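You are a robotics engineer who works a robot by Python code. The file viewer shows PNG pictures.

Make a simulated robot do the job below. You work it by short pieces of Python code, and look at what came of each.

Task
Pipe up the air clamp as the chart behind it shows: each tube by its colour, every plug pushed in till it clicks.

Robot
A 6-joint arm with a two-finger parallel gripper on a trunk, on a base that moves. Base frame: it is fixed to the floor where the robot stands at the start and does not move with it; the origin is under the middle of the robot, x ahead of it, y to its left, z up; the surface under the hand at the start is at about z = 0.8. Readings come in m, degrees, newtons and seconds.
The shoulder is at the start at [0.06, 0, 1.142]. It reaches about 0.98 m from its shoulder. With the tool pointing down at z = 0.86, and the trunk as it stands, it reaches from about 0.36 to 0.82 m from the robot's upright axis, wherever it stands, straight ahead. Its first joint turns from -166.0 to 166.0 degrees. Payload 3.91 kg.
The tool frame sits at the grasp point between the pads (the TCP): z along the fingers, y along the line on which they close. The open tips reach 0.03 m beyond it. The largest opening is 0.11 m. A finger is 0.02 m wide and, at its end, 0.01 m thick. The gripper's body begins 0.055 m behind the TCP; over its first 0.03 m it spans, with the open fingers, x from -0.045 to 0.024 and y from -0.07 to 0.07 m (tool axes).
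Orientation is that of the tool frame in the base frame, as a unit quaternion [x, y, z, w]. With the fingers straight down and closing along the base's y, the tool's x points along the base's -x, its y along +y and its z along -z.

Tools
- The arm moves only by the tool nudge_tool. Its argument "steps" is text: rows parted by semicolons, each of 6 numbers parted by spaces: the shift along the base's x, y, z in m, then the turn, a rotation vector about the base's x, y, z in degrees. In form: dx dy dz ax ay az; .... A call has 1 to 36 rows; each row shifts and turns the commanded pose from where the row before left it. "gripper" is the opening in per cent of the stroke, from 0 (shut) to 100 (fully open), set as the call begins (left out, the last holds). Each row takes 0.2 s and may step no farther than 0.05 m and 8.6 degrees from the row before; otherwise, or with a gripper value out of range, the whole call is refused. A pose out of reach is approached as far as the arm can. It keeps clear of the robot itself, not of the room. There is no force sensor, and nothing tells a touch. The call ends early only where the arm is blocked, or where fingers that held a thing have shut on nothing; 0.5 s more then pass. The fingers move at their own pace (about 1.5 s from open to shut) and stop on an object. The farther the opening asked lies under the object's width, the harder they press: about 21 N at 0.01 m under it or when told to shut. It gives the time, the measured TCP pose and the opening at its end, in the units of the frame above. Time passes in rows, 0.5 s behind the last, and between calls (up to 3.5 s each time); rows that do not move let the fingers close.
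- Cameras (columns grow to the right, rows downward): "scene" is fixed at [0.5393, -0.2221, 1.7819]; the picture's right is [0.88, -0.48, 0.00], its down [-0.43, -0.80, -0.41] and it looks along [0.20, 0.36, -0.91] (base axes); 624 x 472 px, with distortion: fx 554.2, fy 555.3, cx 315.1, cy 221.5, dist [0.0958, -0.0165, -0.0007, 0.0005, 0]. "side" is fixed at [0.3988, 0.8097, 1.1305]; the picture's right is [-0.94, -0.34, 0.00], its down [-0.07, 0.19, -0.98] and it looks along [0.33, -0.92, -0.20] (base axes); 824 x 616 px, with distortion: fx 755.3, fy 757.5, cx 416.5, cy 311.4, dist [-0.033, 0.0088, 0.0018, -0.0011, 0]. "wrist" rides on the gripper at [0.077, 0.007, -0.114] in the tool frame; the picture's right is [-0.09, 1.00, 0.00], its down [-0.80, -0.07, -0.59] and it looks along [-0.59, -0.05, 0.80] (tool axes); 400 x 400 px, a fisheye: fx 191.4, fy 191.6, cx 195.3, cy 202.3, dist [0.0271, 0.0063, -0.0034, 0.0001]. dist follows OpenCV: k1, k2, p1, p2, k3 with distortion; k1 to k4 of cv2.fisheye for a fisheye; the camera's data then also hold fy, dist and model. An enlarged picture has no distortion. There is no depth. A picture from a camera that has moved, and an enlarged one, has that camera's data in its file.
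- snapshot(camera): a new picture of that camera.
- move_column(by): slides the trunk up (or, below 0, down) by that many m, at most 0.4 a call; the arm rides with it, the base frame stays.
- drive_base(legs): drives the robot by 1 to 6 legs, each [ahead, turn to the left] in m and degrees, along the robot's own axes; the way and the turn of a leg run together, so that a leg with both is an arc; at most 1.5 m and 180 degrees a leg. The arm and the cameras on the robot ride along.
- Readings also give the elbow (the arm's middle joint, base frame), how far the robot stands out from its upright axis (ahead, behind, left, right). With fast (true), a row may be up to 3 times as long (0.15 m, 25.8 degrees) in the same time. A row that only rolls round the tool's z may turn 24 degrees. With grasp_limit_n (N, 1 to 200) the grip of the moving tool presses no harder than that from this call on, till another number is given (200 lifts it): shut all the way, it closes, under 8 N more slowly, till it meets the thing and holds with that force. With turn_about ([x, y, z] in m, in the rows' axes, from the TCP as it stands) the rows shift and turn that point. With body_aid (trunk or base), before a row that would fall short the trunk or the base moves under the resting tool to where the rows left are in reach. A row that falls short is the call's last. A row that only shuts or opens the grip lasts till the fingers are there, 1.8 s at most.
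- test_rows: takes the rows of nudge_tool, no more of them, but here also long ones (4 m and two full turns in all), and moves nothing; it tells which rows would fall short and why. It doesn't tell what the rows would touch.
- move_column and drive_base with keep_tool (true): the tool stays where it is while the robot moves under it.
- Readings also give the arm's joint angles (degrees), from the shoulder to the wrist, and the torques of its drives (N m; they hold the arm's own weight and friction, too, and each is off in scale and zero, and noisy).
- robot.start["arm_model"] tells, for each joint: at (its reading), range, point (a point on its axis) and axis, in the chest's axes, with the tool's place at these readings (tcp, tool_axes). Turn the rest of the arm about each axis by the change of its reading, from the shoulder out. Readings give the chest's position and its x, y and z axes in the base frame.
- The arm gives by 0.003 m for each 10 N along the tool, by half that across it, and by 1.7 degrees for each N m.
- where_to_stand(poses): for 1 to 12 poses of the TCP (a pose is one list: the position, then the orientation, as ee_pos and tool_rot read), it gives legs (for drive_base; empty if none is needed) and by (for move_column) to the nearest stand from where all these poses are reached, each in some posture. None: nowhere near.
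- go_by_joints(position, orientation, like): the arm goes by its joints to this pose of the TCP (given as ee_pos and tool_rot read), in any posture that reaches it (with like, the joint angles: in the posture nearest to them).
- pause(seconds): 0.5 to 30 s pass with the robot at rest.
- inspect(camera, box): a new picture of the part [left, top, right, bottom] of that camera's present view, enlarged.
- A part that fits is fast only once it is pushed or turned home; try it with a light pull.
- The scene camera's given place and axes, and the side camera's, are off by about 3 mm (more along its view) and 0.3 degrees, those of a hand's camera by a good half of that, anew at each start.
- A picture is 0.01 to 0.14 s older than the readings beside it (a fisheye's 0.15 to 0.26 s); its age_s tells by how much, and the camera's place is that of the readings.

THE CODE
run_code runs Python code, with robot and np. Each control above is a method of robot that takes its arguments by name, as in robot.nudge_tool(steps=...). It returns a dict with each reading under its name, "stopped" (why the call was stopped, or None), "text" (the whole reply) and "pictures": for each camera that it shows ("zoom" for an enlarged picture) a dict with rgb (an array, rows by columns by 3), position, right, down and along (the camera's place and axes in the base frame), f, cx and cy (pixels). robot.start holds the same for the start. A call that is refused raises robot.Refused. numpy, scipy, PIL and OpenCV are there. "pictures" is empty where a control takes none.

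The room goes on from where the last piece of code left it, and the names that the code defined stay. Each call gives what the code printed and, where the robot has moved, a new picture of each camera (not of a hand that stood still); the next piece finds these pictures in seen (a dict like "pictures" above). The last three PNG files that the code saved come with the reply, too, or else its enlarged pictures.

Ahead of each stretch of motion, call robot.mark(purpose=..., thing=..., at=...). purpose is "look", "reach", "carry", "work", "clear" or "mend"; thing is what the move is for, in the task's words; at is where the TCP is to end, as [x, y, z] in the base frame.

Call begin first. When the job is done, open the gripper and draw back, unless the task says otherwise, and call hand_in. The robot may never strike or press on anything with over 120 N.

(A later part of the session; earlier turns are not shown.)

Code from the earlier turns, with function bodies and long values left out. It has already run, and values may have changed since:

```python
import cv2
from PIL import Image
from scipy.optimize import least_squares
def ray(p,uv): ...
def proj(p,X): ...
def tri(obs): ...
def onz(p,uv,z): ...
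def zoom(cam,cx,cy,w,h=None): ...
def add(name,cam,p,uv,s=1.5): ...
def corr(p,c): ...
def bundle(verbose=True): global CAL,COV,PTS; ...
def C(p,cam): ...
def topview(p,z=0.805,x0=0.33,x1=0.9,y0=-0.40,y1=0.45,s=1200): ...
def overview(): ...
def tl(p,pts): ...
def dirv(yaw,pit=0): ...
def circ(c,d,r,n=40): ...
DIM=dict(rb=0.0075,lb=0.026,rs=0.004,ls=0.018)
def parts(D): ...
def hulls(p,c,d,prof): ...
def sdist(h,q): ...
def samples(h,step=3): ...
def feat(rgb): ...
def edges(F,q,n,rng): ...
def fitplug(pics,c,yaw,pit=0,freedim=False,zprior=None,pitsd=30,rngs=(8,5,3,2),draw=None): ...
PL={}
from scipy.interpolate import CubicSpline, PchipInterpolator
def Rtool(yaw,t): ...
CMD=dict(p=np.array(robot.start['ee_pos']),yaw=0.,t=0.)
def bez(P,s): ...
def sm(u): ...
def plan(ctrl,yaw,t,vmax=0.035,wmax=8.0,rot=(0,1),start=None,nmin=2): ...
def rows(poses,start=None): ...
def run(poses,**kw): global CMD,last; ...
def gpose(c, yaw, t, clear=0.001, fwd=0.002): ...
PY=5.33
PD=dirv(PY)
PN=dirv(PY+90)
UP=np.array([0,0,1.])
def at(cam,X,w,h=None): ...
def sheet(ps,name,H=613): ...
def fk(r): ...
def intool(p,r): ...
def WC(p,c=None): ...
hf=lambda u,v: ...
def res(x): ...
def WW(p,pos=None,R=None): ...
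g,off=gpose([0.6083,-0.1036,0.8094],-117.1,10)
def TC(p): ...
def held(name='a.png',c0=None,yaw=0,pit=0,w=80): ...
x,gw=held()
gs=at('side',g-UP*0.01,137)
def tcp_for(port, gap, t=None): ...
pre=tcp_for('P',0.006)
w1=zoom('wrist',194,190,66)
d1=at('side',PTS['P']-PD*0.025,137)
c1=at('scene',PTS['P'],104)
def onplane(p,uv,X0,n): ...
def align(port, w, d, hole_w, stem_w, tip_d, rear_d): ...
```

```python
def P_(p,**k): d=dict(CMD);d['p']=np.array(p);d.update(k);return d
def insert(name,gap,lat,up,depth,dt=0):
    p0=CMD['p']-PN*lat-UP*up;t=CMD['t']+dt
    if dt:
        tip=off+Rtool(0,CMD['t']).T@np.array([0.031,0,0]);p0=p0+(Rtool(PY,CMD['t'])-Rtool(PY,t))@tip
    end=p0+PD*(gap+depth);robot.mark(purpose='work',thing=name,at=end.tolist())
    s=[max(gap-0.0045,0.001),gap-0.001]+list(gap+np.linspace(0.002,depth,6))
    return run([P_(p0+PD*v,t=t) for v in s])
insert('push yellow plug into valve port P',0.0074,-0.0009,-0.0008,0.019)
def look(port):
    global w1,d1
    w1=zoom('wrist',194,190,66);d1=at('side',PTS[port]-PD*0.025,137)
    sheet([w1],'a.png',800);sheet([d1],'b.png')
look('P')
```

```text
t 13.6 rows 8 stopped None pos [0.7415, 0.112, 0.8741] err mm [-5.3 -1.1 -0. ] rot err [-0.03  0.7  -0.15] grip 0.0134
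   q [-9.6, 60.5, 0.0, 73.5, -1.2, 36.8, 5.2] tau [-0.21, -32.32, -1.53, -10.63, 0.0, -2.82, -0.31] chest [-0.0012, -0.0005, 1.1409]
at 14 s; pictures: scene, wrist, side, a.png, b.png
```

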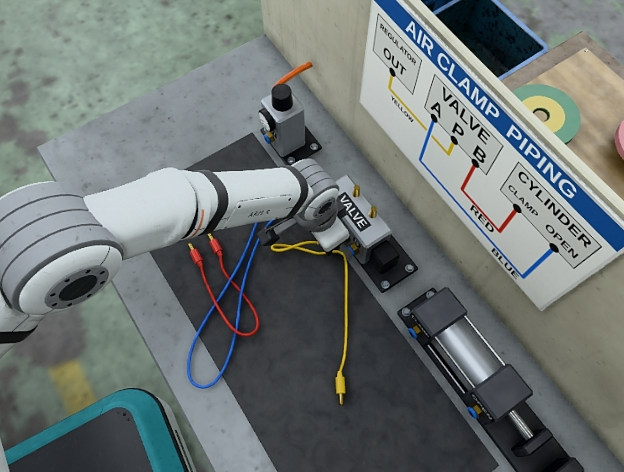

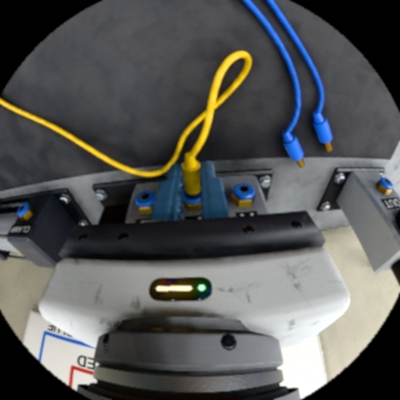

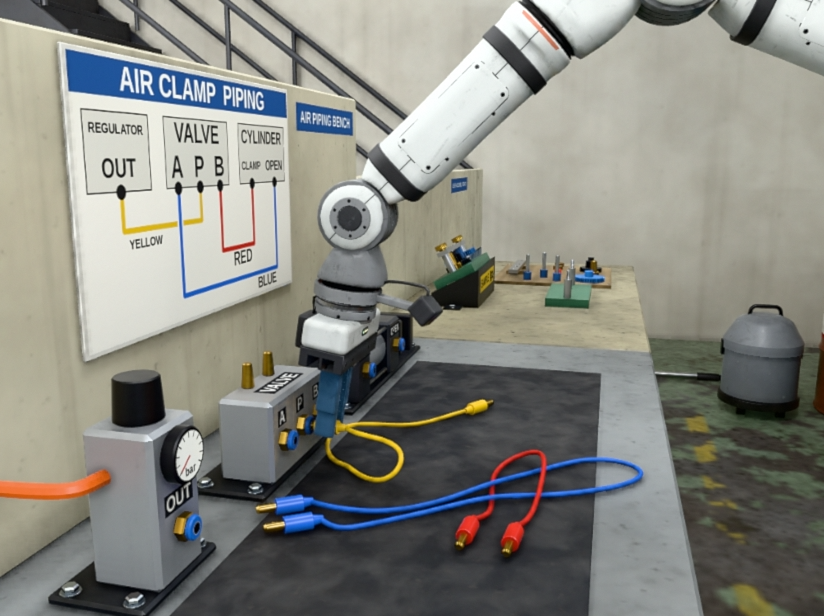

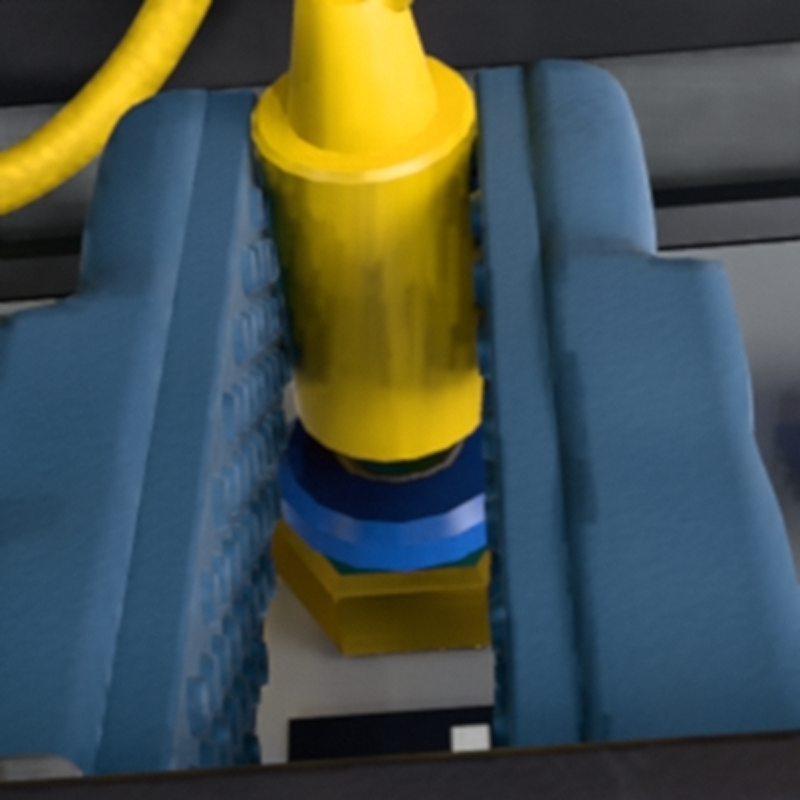

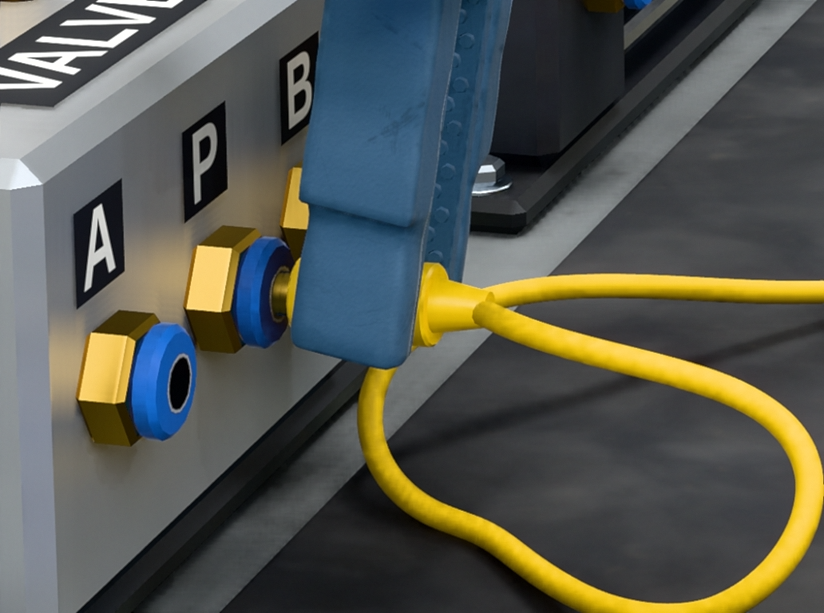

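```python
def depth(port,rear_d,d=None):
    X=onplane(C(d or d1,'side'),rear_d,PTS[port],PN)-PTS[port];print('depth %.1f up %.1f'%((X@PD+0.054)*1e3,X[2]*1e3))
depth('P',(487,309))
def push(ds,dt=0):
    p0=CMD['p'];t=CMD['t']+dt
    p0=p0+(Rtool(PY,CMD['t'])-Rtool(PY,t))@off
    return run([P_(p0+PD*v,t=t) for v in ds])
robot.mark(purpose='work',thing='press yellow plug home in valve port P',at=(CMD['p']+PD*0.007).tolist())
push([0.0025,0.005,0.007],0.7);look('P')
```

```text
depth 14.5 up 0.9
t 14.3 rows 3 stopped None pos [0.7463, 0.1132, 0.8745] err mm [-7.1 -0.5  0.5] rot err [0.14 0.94 0.1 ] grip 0.0134
   q [-9.5, 60.9, 0.0, 72.7, -0.9, 36.7, 4.9] tau [-0.25, -33.31, -1.49, -12.38, 0.02, -4.11, -0.29] chest [0.0008, 0.0004, 1.1414]
at 14 s; pictures: scene, wrist, side, a.png, b.png
```

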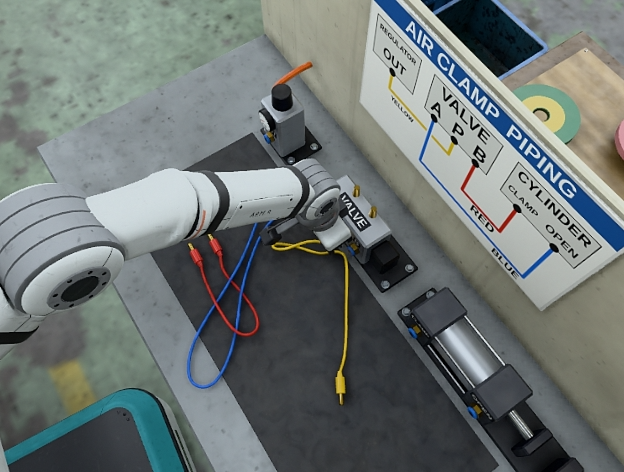

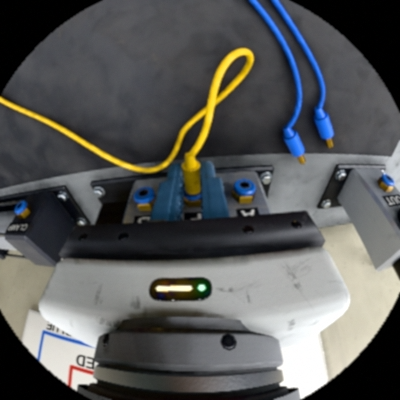

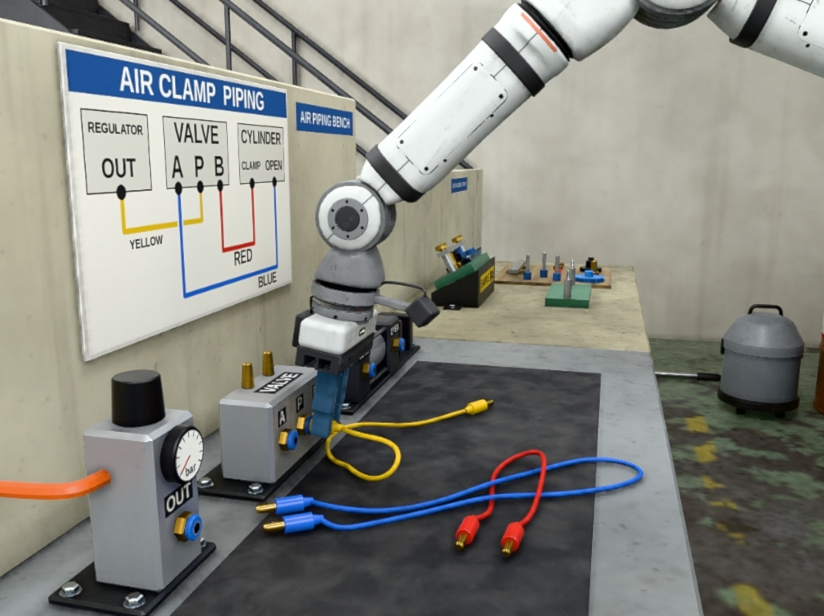

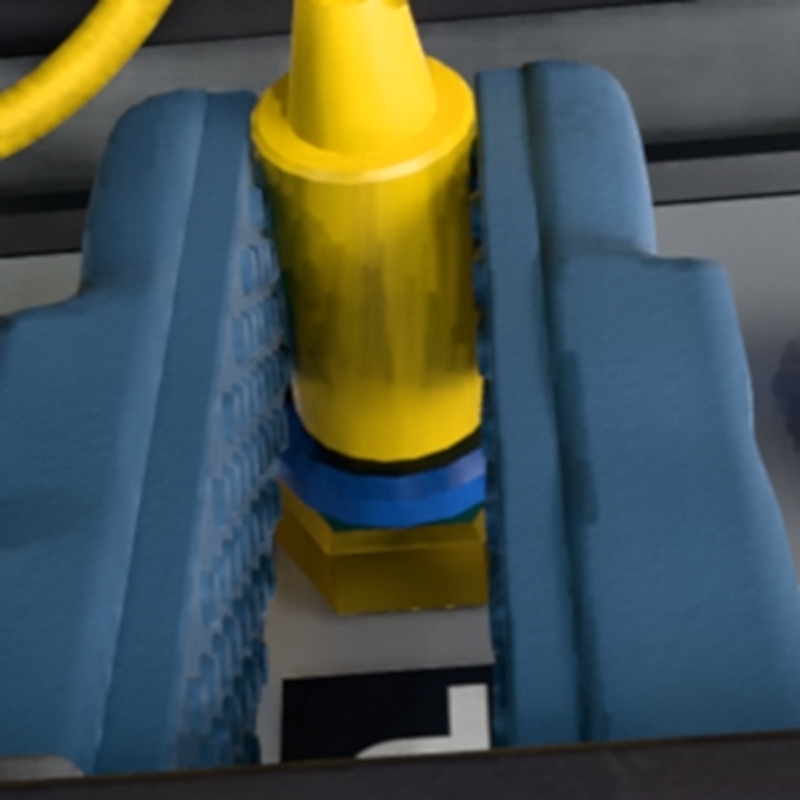

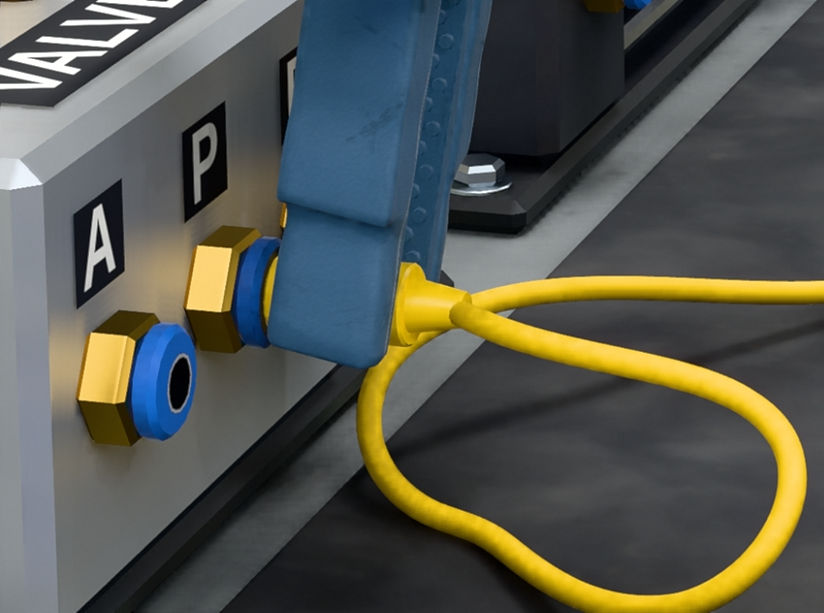

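```python
depth('P',(464,309))
robot.mark(purpose='work',thing='light pull on yellow plug in valve port P',at=(CMD['p']-PD*0.0095).tolist())
push([-0.005,-0.0095],-0.7);look('P')
```

```text
depth 18.9 up 0.5
t 15.0 rows 2 stopped None pos [0.7461, 0.1132, 0.8743] err mm [1.8 0.3 0.2] rot err [ 0.01 -0.22 -0.04] grip 0.0134
   q [-9.6, 60.3, 0.0, 73.8, -1.5, 35.7, 5.4] tau [-2.25, -30.18, -1.57, -4.67, 0.12, 0.65, -0.27] chest [0.0008, 0.001, 1.1424]
at 15 s; pictures: scene, wrist, side, a.png, b.png
```

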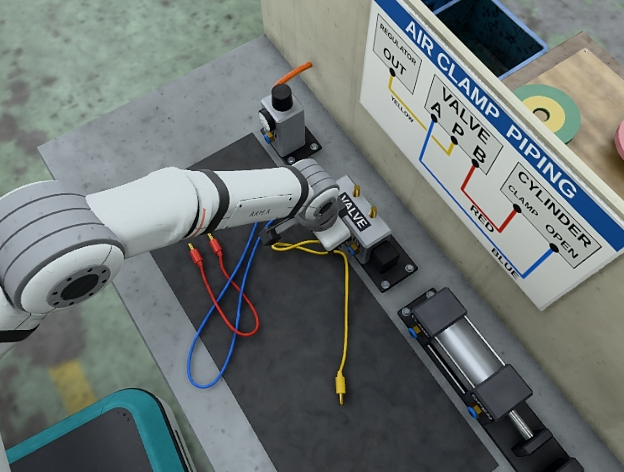

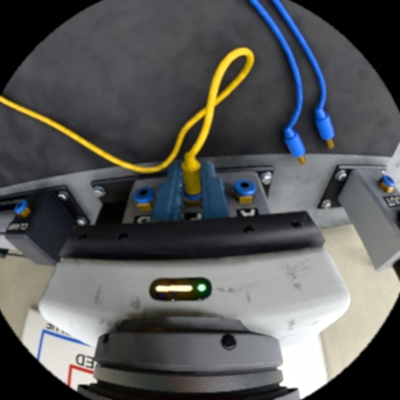

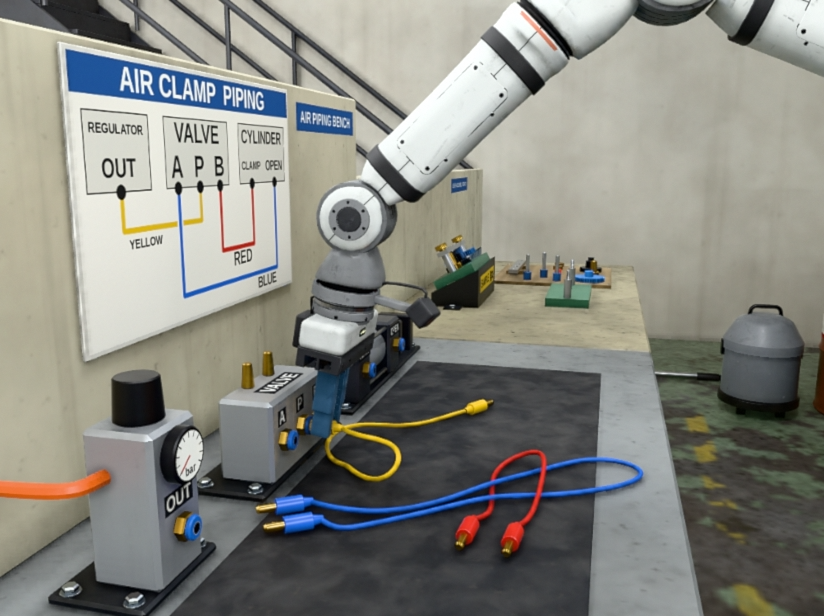

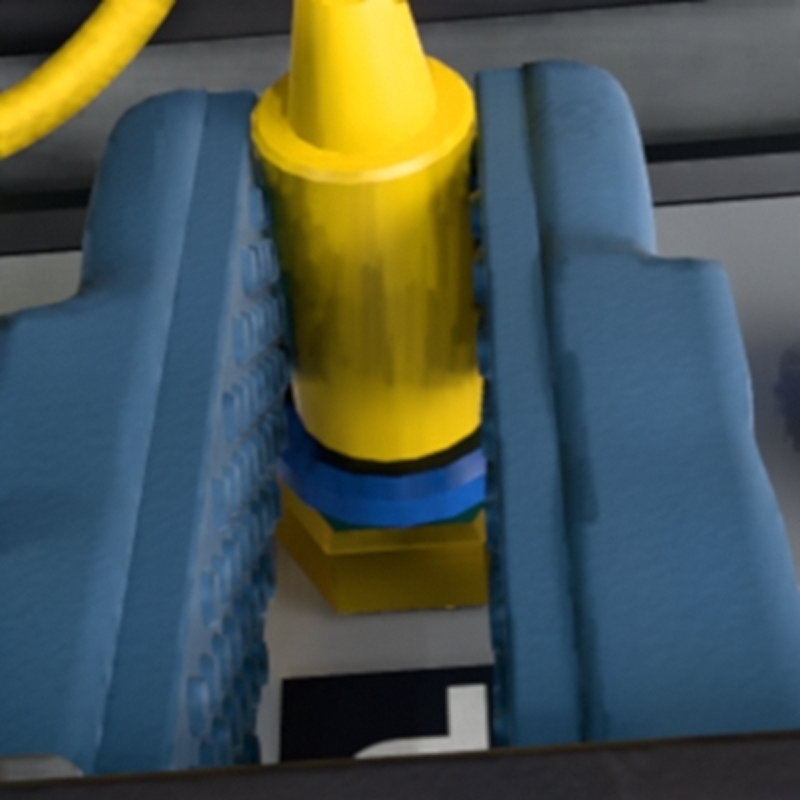

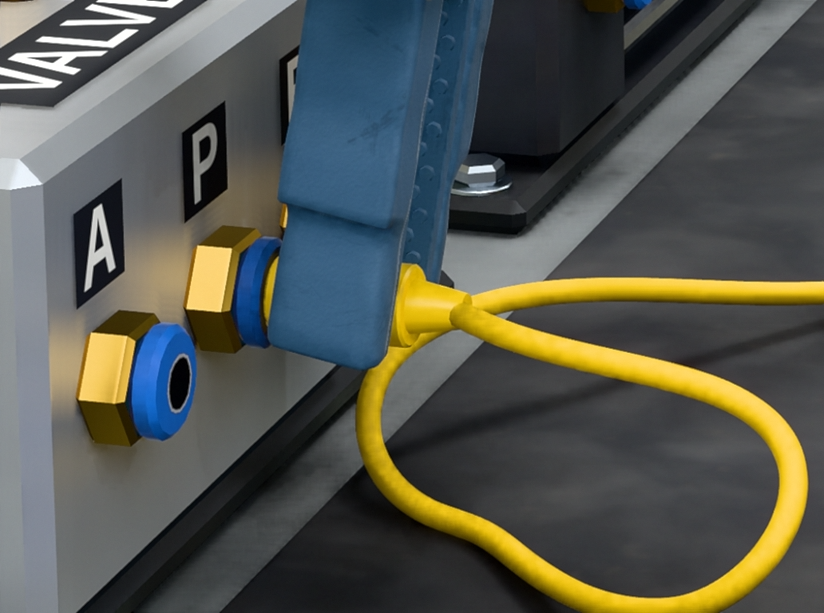

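```python
OFFS=np.array([0.0011,0.0005,0.0001])
def locate(n,cams=('scene','side'),draw='loc.png',c=None,yaw=None,rngs=(12,8,5,3,2)):
    c=PL[n][:3]/1000 if c is None else np.array(c);yaw=PL[n][3] if yaw is None else yaw
    ps=[C(at(k,c,{'scene':104,'side':137}[k]),k) for k in cams]
    x,e=fitplug(ps,c,yaw,zprior=None if len(cams)>1 else c[2],pitsd=30 if len(cams)>1 else .02,rngs=rngs,draw=draw)
    print(n,np.round(x[:5],2),round(e,2),'was',np.round(PL[n][:5],2));return x,e
x,e=locate('Y2')
assert e<0.4
PL['Y2']=x
def release_and_reach(name0,name1,n,t,h0=0.10,h1=0.12,rot=(0.15,0.85),fwd=0.002,stop=0.0):
    global off,g
    g,off=gpose(PL[n][:3]/1000+OFFS,PL[n][3],t,fwd=fwd)
    back=-Rtool(CMD['yaw'],CMD['t'])[:,2]
    robot.mark(purpose='clear',thing=name0,at=CMD['p'].tolist())
    run([dict(CMD)],gripper=30)
    robot.mark(purpose='reach',thing=name1,at=g.tolist())
    ps=plan([CMD['p']+back*h0*.6,CMD['p']+back*h0,g+UP*h1,g+UP*h1*.6,g+UP*stop],PL[n][3],t,wmax=8.4,rot=rot)
    return run(ps)
def gcheck():
    gw=zoom('wrist',192,180,80);gs=at('side',CMD['p']-UP*0.01,137)
    x,e=fitplug([TC(gw)],Rtool(0,CMD['t'])@off,0,0,pitsd=0.02,rngs=(14,8,5,3,2),draw='a.png')
    print('plug in hand frame',np.round(x[:4],2),round(e,2),'wanted',Rtool(0,CMD['t'])@off*1000);sheet([gs],'b.png');return x
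release_and_reach('yellow plug in valve port P','yellow tube, second plug','Y2',12,rot=(0.12,0.88))
x=gcheck()
```

```text
Y2 [ 642.64 -121.18  809.68 -116.24   -0.11] 0.26 was [ 642.7  -121.31  809.66 -116.01   -0.73]
t 15.8 rows 1 stopped None pos [0.7439, 0.1128, 0.8736] err mm [-0.4 -0.1 -0.5] rot err [ 0.01 -0.22 -0.04] grip 0.0326
   q [-9.7, 60.1, 0.0, 74.3, -1.5, 35.4, 5.6] tau [-1.25, -28.57, -1.5, -5.25, 0.13, 0.06, -0.29] chest [-0.0001, -0.0007, 1.1415]
t 21.9 rows 29 stopped None pos [0.6459, -0.1147, 0.836] err mm [-1.1 -0.6  1.2] rot err [0.01 0.05 0.09] grip 0.0326
   q [7.2, 59.2, 0.0, 85.0, -17.5, 41.1, 122.7] tau [-1.14, -27.48, -1.42, -3.87, -0.06, 0.25, -0.25] chest [-0.0001, -0.0007, 1.1415]
plug in hand frame [  6.59  -0.33 -26.75  -0.37] 0.26 wanted [  7.3644   0.     -25.0275]
at 22 s; pictures: scene, wrist, side, loc.png, a.png, b.png
```

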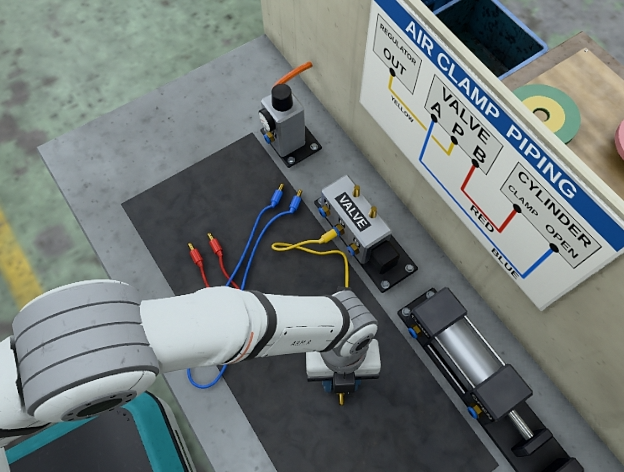

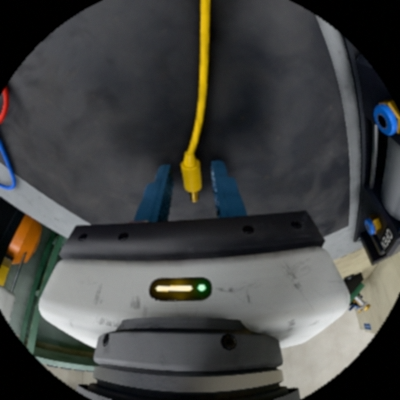

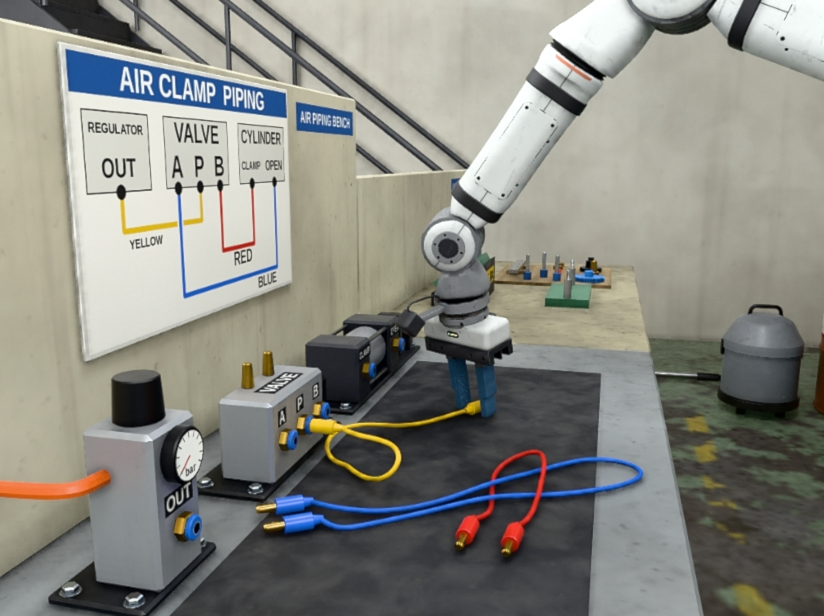

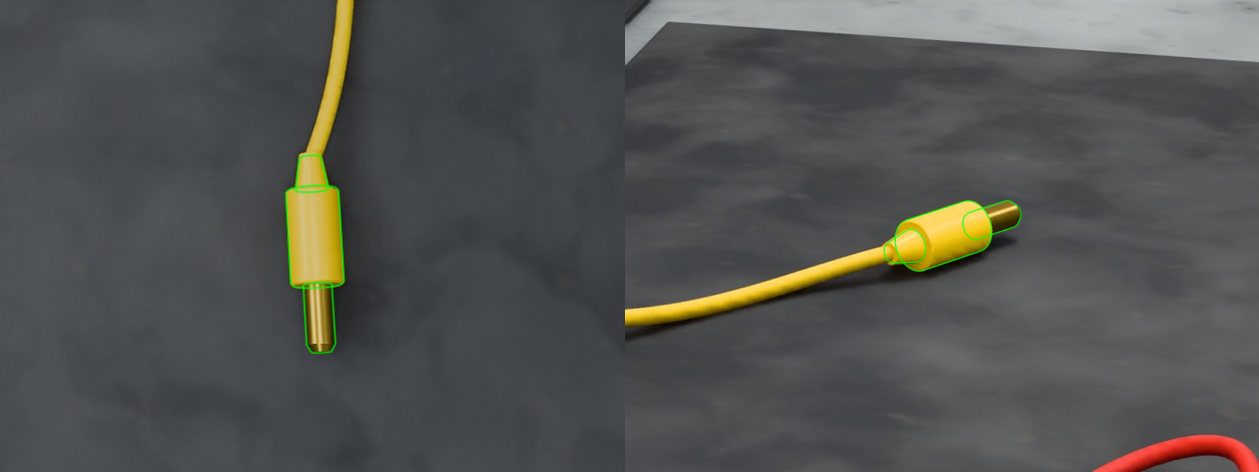

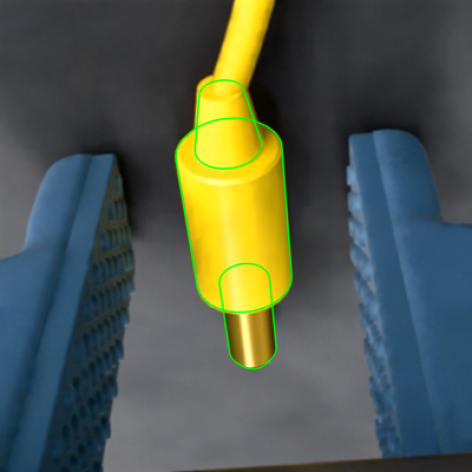

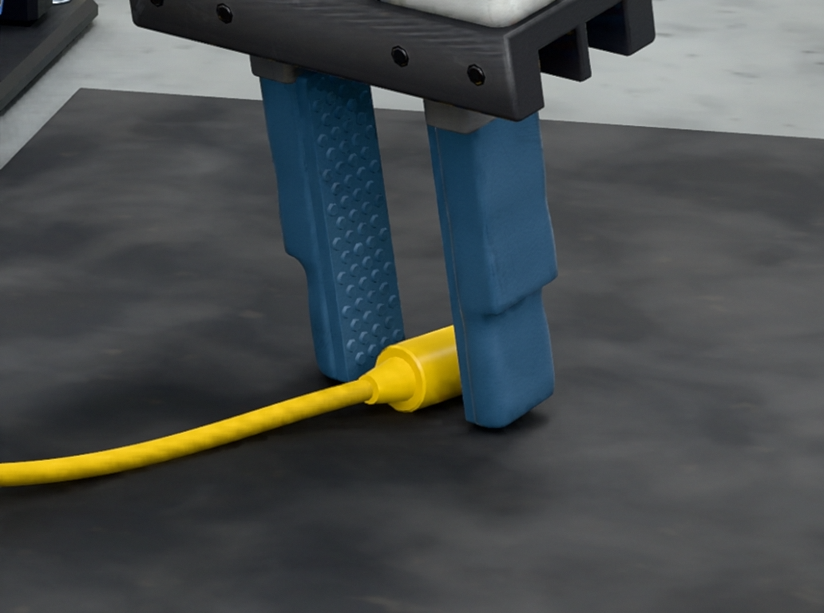

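```python
def close(dx=0,dy=0,dz=0):
    p=CMD['p']+dirv(CMD['yaw'])*dx+dirv(CMD['yaw']+90)*dy+UP*dz
    r=run([P_(p)]*(3 if (dx or dy or dz) else 1),gripper=0)
    assert 0.0115<r['grip_width']<0.016
close(-0.001,0,-0.001)
gw=zoom('wrist',194,190,66)
POFF=PD*0.0012+PN*0.0008+UP*0.0006
pre=tcp_for('OUT',0.006)+POFF
robot.mark(purpose='carry',thing='yellow plug to regulator port OUT',at=pre.tolist())
run(plan([[0.635,-0.115,1.08],[0.48,0.12,1.20],pre-PD*0.14+UP*0.025,pre],PY,12,vmax=0.042,wmax=8.4,rot=(0.05,0.9)))
look('OUT');sheet([gw],'c.png',800)
```

```text
t 22.6 rows 3 stopped None pos [0.6471, -0.113, 0.8343] err mm [-0.3  0.2  0.5] rot err [0.01 0.05 0.09] grip 0.014
   q [7.1, 59.4, 0.0, 84.8, -17.4, 41.1, 122.7] tau [-1.19, -27.22, -1.57, -3.66, -0.06, 0.36, -0.24] chest [-0.0001, -0.0007, 1.1415]
t 28.5 rows 27 stopped None pos [0.6964, 0.3494, 0.876] err mm [-2.  -0.2  1.9] rot err [-0.07 -0.19 -0.15] grip 0.0138
   q [-30.2, 64.5, 0.0, 64.7, -7.9, 40.2, 30.6] tau [-1.51, -30.61, -1.48, -5.66, 0.0, -0.12, -0.24] chest [-0.0002, -0.0007, 1.1415]
at 29 s; pictures: scene, wrist, side, a.png, b.png, c.png
```

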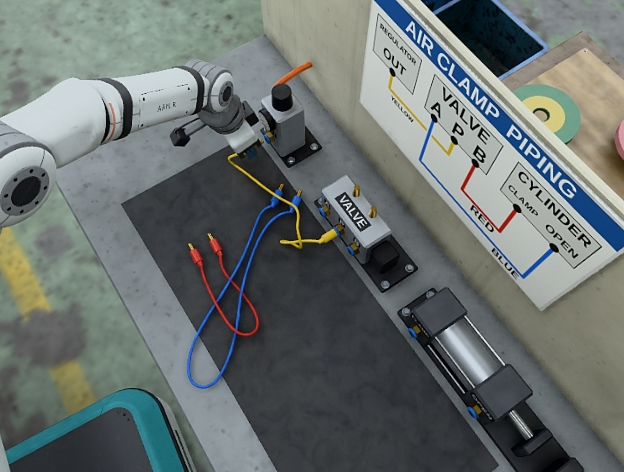

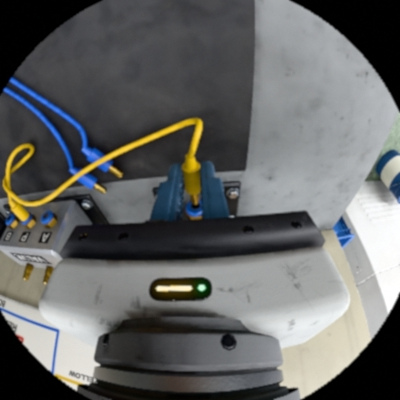

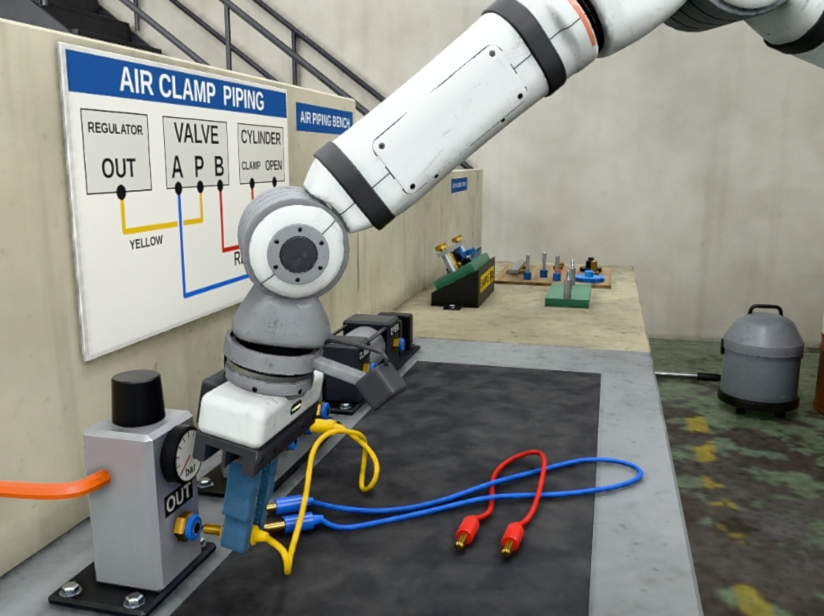

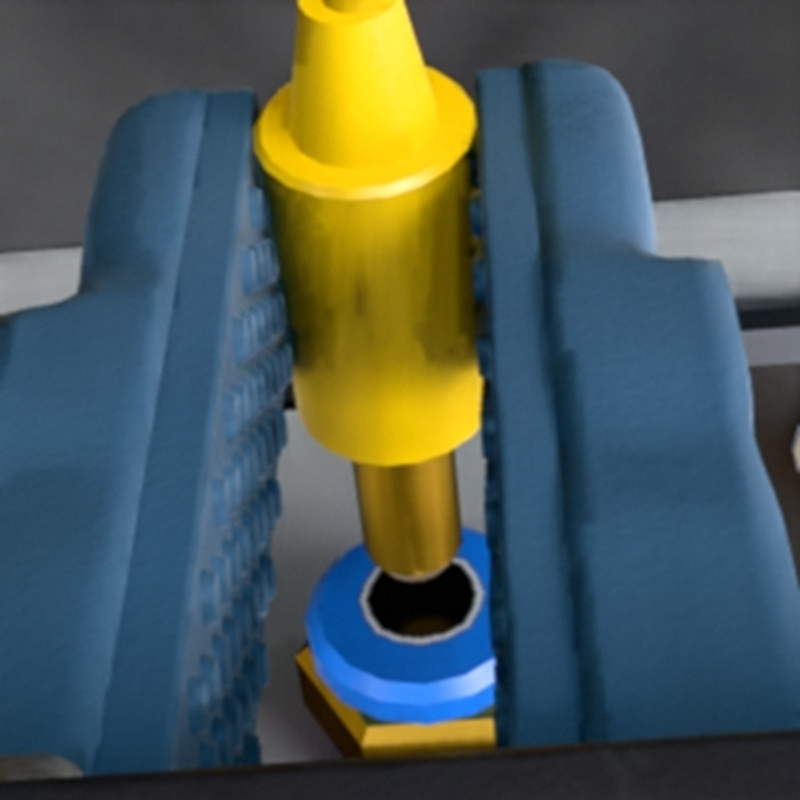

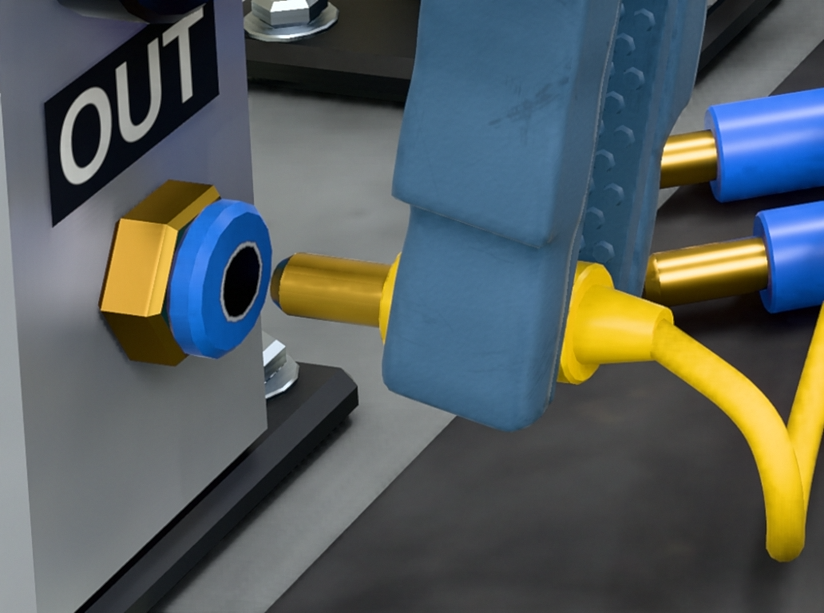

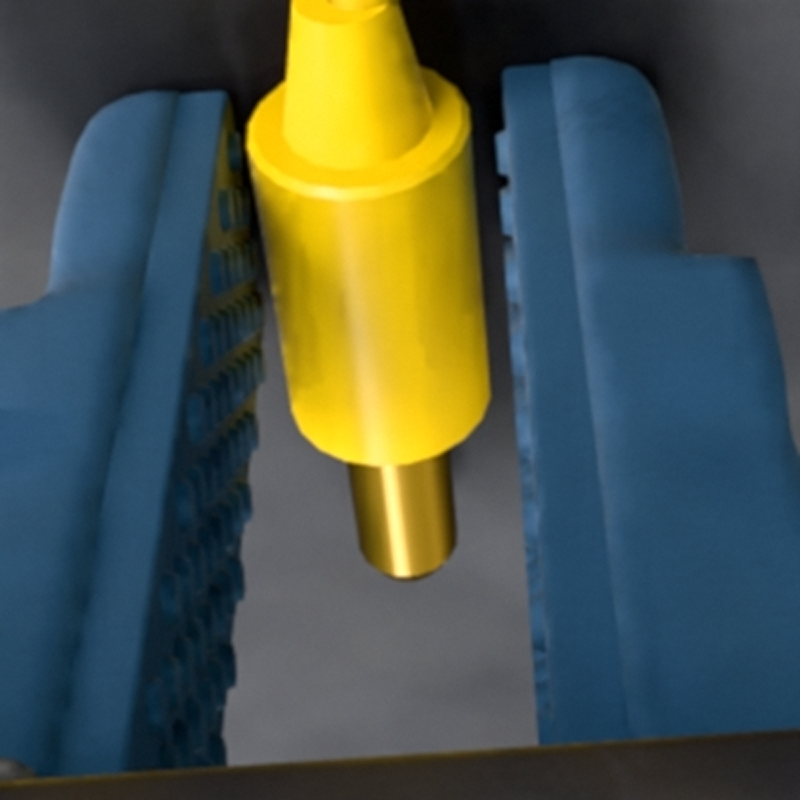

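```python
a=align('OUT',w1,d1,(422,598),(411.5,530),(278,282),(663,333))
sn=robot.snapshot(camera='side');print(sn.get('t'))
ya=zoom('scene',280,205,170);yb=zoom('side',320,490,260);yc=zoom('wrist',95,170,170)
sheet([ya,yb],'a.png');sheet([yc],'b.png',700)
```

```text
gap 5.27 left -0.09 up 0.51 pitch -0.20 len 54.5 stem [ 36.4019  -0.3729 -25.0275] hole [ 45.5445  -0.2846 -25.5351] hole px [[241.4956 280.9533]]
None
at 29 s; pictures: al.png, a.png, b.png
```

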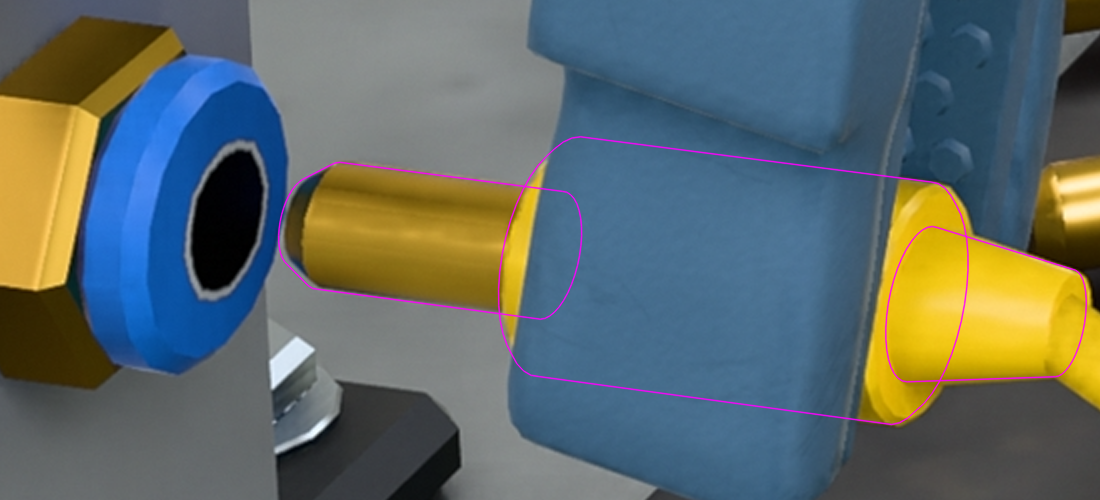

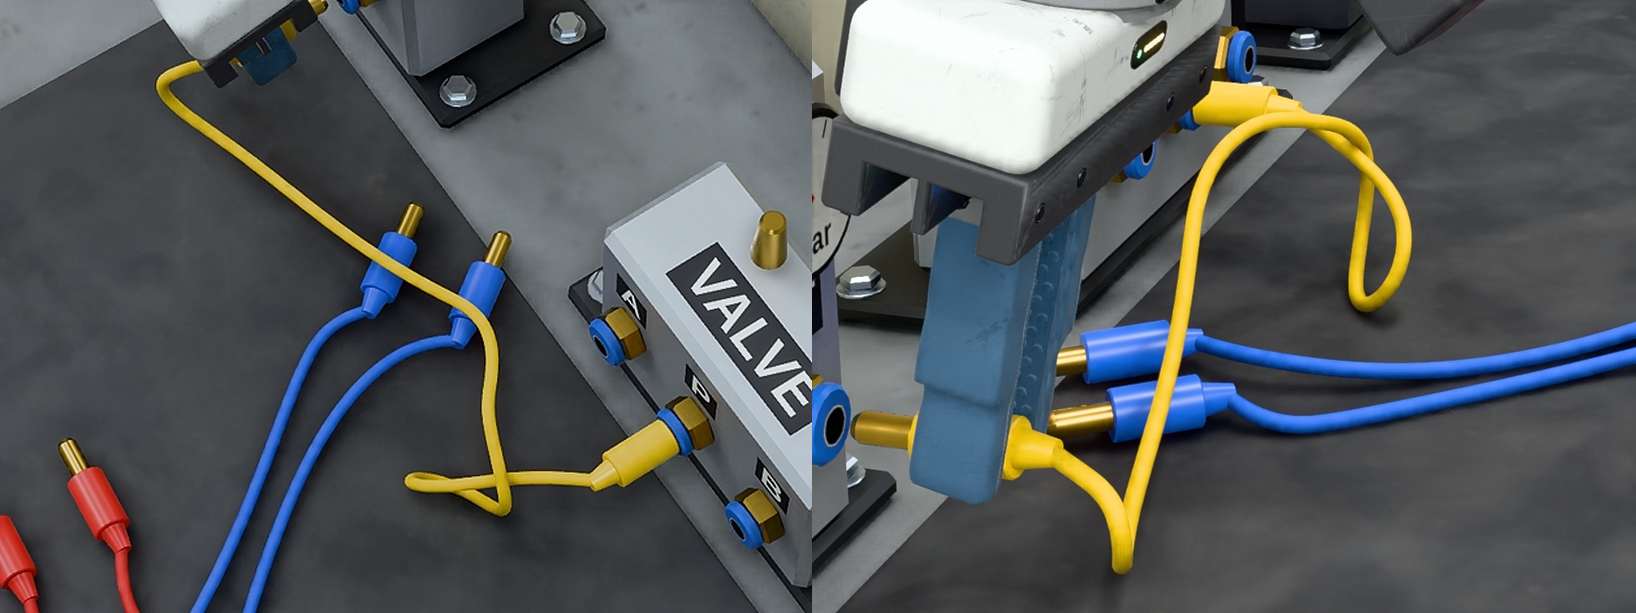

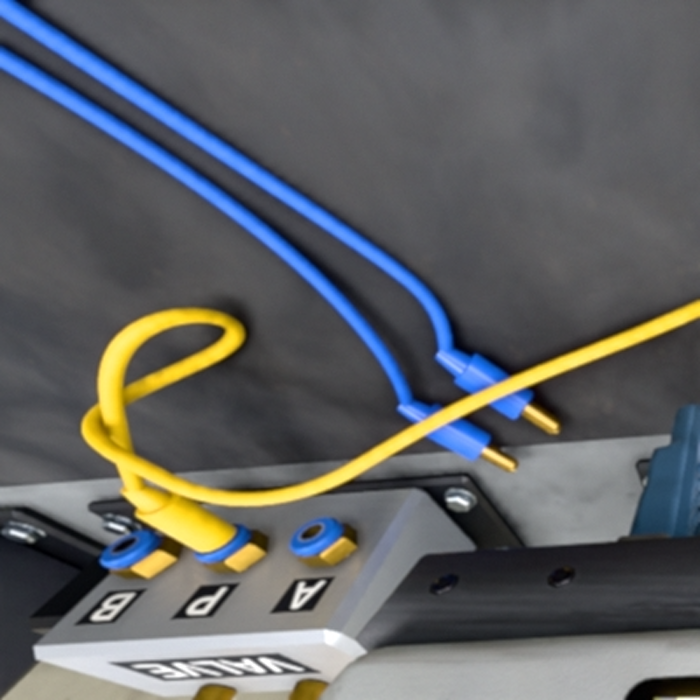

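```python
from scipy.spatial import cKDTree
from scipy.interpolate import splprep,splev
def dense(P,n=400):
    P=np.array(P,float);L=np.r_[0,np.cumsum(np.linalg.norm(np.diff(P,axis=0),axis=1))];return CubicSpline(L,P)(np.linspace(0,L[-1],n))
k=472/613
cs=dense(np.array([(197,67),(172,72),(162,87),(175,106),(250,162),(330,224),(400,270),(460,300),(485,328),(492,370),(489,420),(498,470),(505,505),(498,511),(465,494),(430,486),(410,482),(425,476),(460,483),(510,478),(560,479),(594,483)])*k)
cd=dense(np.array([(1058,456),(1090,482),(1113,510),(1120,545),(1122,566),(1130,530),(1145,455),(1175,350),(1192,230),(1210,170),(1240,135),(1280,120),(1330,123),(1360,137),(1368,170),(1360,240),(1357,290),(1368,304),(1392,280),(1404,235),(1390,190),(1360,158),(1330,132),(1298,107)])-[812,0])
cw=dense(np.array([(700,307),(600,348),(510,386),(420,430),(340,476),(270,497),(200,492),(140,470),(100,447),(89,425),(105,405),(160,380),(215,355),(237,332),(215,318),(165,321),(125,343),(109,380),(117,430),(133,490)])*400/700)
A_,B_=C(ya,'scene'),C(yb,'side')
def match(A_,ca,B_,cb):
    oa=A_['position'];ob=B_['position'];Da=np.array([ray(A_,q)[1] for q in ca]);Db=np.array([ray(B_,q)[1] for q in cb])
    N=np.cross(Da[:,None],Db[None]);D=np.abs(N@(ob-oa))/np.linalg.norm(N,axis=2)
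    n,m=D.shape;S=np.full((n+1,m+1),1e9);S[0,0]=0
    for i in range(n):
        for j in range(m): S[i+1,j+1]=D[i,j]+2e-4+min(S[i,j],S[i,j+1],S[i+1,j])
    i,j=n,m;path=[]
    while i>0 and j>0:
        path.append((i-1,j-1));c=np.argmin([S[i-1,j-1],S[i-1,j],S[i,j-1]]);i,j=[(i-1,j-1),(i-1,j),(i,j-1)][c]
    return np.array([tri([(A_,ca[i]),(B_,cb[j])])[0] for i,j in path[::-1]])
Yc=match(A_,cs,B_,cd);Yc=Yc[::8];L=np.r_[0,np.cumsum(np.linalg.norm(np.diff(Yc,axis=0),axis=1))]
for s_ in np.arange(0,L[-1],0.02): print(round(s_,2),np.array([np.interp(s_,L,Yc[:,k]) for k in range(3)]))
```

```text
0.0 [0.6777 0.3499 0.8497]
0.02 [0.6622 0.3552 0.8399]
0.04 [0.6642 0.3485 0.8237]
0.06 [0.6725 0.3314 0.8191]
0.08 [0.6808 0.3133 0.8183]
0.1 [0.6894 0.296  0.8133]
0.12 [0.6978 0.2788 0.8078]
0.14 [0.7008 0.2629 0.817 ]
0.16 [0.7037 0.247  0.8283]
0.18 [0.7098 0.2299 0.8366]
0.2 [0.7152 0.2142 0.8477]
0.22 [0.7207 0.197  0.8546]
0.24 [0.7207 0.1787 0.8615]
0.26 [0.713  0.1609 0.8647]
0.28 [0.7032 0.1443 0.8597]
0.3 [0.6994 0.1276 0.8499]
0.32 [0.6973 0.1238 0.832 ]
0.34 [0.6979 0.1303 0.8132]
0.36 [0.6935 0.1421 0.8025]
0.38 [0.6804 0.1548 0.8068]
0.4 [0.6724 0.1532 0.8247]
0.42 [0.6806 0.1442 0.8391]
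0.44 [0.6955 0.1319 0.843 ]
0.46 [0.7122 0.1224 0.8478]
at 29 s; pictures: none, as the robot has not moved
```

```python
W_=WW(yc,CMD['p']-POFF,Rtool(PY,12))
Yc=match(B_,cd,W_,cw)
def fit3(P0,views,n=26,ends=None):
    P0=dense(P0,n);t=np.linspace(0,1,n);tt=np.linspace(0,1,700)
    Bm=CubicSpline(t,np.eye(n))(tt)
    def res(x):
        Q=x.reshape(-1,3);P=Bm@Q;r=[]
        for p,c in views:
            uv=proj(p,P);d,i=cKDTree(uv).query(c[::4]);i=np.clip(i,0,len(uv)-2);e=uv[i+1]-uv[i];e/=np.linalg.norm(e,axis=1)[:,None]+1e-9
            v=c[::4]-uv[i];r+=list(v[:,0]*e[:,1]-v[:,1]*e[:,0])+list(0.3*(v*e).sum(1))
        r+=list((np.diff(Q,2,axis=0)*100).ravel());l=np.linalg.norm(np.diff(Q,axis=0),axis=1);r+=list((l-l.mean())*300)
        r+=list((Q[0]-P0[0])*1000)+list((Q[-1]-P0[-1])*1000)
        return np.array(r)
    s=least_squares(res,P0.ravel(),x_scale=.001,max_nfev=60);print(s.cost);return Bm@s.x.reshape(-1,3)
Y0=match(A_,cs,B_,cd)[::25];Y0=np.vstack([Y0,PTS['P']-PD*.036])
Yc=fit3(Y0,[(A_,cs),(B_,cd),(W_,cw)]);L=np.r_[0,np.cumsum(np.linalg.norm(np.diff(Yc,axis=0),axis=1))]
for s_ in np.arange(0,L[-1],0.02): print(round(s_,2),np.array([np.interp(s_,L,Yc[:,k]) for k in range(3)]))
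print(L[-1])
def writhe(P):
    M=(P[1:]+P[:-1])/2;T=np.diff(P,axis=0);D=M[:,None]-M[None];n=np.linalg.norm(D,axis=2)+np.eye(len(M))
    return ((np.cross(T[:,None],T[None])*D).sum(2)/n**3).sum()/4/np.pi
cl=bez([Yc[-1],Yc[-1]+PD*.3,Yc[0]+PD*.3,Yc[0]],np.linspace(0,1,200))[1:]
print('writhe',writhe(np.vstack([Yc,cl])))
```

```text
135.00714182534963
0.0 [0.6793 0.3496 0.849 ]
0.02 [0.6625 0.3553 0.8411]
0.04 [0.664  0.3496 0.8239]
0.06 [0.672  0.3318 0.8207]
0.08 [0.6802 0.3136 0.8203]
0.1 [0.6885 0.2956 0.8173]
0.12 [0.6946 0.2772 0.8201]
0.14 [0.699  0.2591 0.8275]
0.16 [0.7054 0.2409 0.8326]
0.18 [0.7119 0.2239 0.8408]
0.2 [0.7174 0.2076 0.8509]
0.22 [0.7219 0.1892 0.8573]
0.24 [0.7182 0.171  0.8641]
0.26 [0.7086 0.1537 0.8633]
0.28 [0.7005 0.137  0.8563]
0.3 [0.6988 0.1226 0.8433]
0.32 [0.6977 0.1253 0.8238]
0.34 [0.7    0.1291 0.8054]
0.36 [0.6917 0.1467 0.8024]
0.38 [0.6777 0.1553 0.81  ]
0.4 [0.6721 0.1544 0.8287]
0.42 [0.6826 0.1417 0.8388]
0.44 [0.6984 0.1307 0.8436]
0.46 [0.7151 0.1208 0.8484]
0.47710568918330054
writhe 1.6298109177612439
at 29 s; pictures: none, as the robot has not moved
```

```python
def home(name,gap,lat,up,dt=0,depth=0.026):
    p0=CMD['p']-PN*lat-UP*(up+0.0001);t=CMD['t']+dt
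    if dt:
        tip=off+Rtool(0,CMD['t']).T@np.array([0.031,0,0]);p0=p0+(Rtool(PY,CMD['t'])-Rtool(PY,t))@tip
    robot.mark(purpose='work',thing=name,at=(p0+PD*(gap+0.0186)).tolist())
    ps=[P_(p0+PD*v,t=t) for v in (max(gap-0.0045,0.001),gap-0.001)]
    for d_,k in ((0.003,0),(0.008,0),(0.013,0),(0.018,.4),(0.0225,.7),(depth,.9)):
        ps.append(P_(p0+PD*(gap+d_)+(Rtool(PY,t)-Rtool(PY,t+k))@off,t=t+k))
    return run(ps)
def tug(name):
    robot.mark(purpose='work',thing=name,at=(CMD['p']-PD*0.0076).tolist())
    return push([-0.005,-0.0102],-0.9)
def home_tug(port,colour,gap,lat,up,dt=0):
    r=home('press %s plug home in port %s'%(colour,port),gap,lat,up,dt)
    wa=zoom('wrist',194,190,66);da=at('side',PTS[port]-PD*0.025,137)
    lag=(CMD['p']-np.array(r['ee_pos']))@PD;print('lag',lag)
    if r['stopped'] is None and lag<0.0105 and r['joint torques'][5]>-5.2:
        tug('light pull on %s plug in port %s'%(colour,port))
    wb=zoom('wrist',194,190,66);db=at('side',PTS[port]-PD*0.025,137)
    sheet([wa,wb],'a.png',700);sheet([da,db],'b.png');return wa,da,wb,db
res_OUT=home_tug('OUT','yellow',a[0],a[1],a[2])
```

```text
t 30.6 rows 8 stopped None pos [0.7219, 0.3525, 0.8732] err mm [-7.3 -0.1 -0.2] rot err [-0.42  0.92  0.05] grip 0.0138
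   q [-29.4, 68.7, 0.0, 55.8, -7.2, 44.9, 28.6] tau [4.03, -34.9, -1.48, -11.48, -1.08, -3.66, -0.31] chest [-0.0026, -0.0003, 1.1418]
lag 0.00726504740457066
t 31.3 rows 2 stopped None pos [0.7217, 0.3522, 0.873] err mm [ 2.3  0.5 -0.5] rot err [ 0.14 -0.41  0.1 ] grip 0.0138
   q [-29.4, 67.7, 0.0, 57.8, -7.1, 43.3, 28.6] tau [-1.68, -29.65, -1.62, -4.42, 0.33, 1.11, -0.28] chest [0.0012, -0.0002, 1.1415]
at 31 s; pictures: scene, wrist, side, a.png, b.png
```

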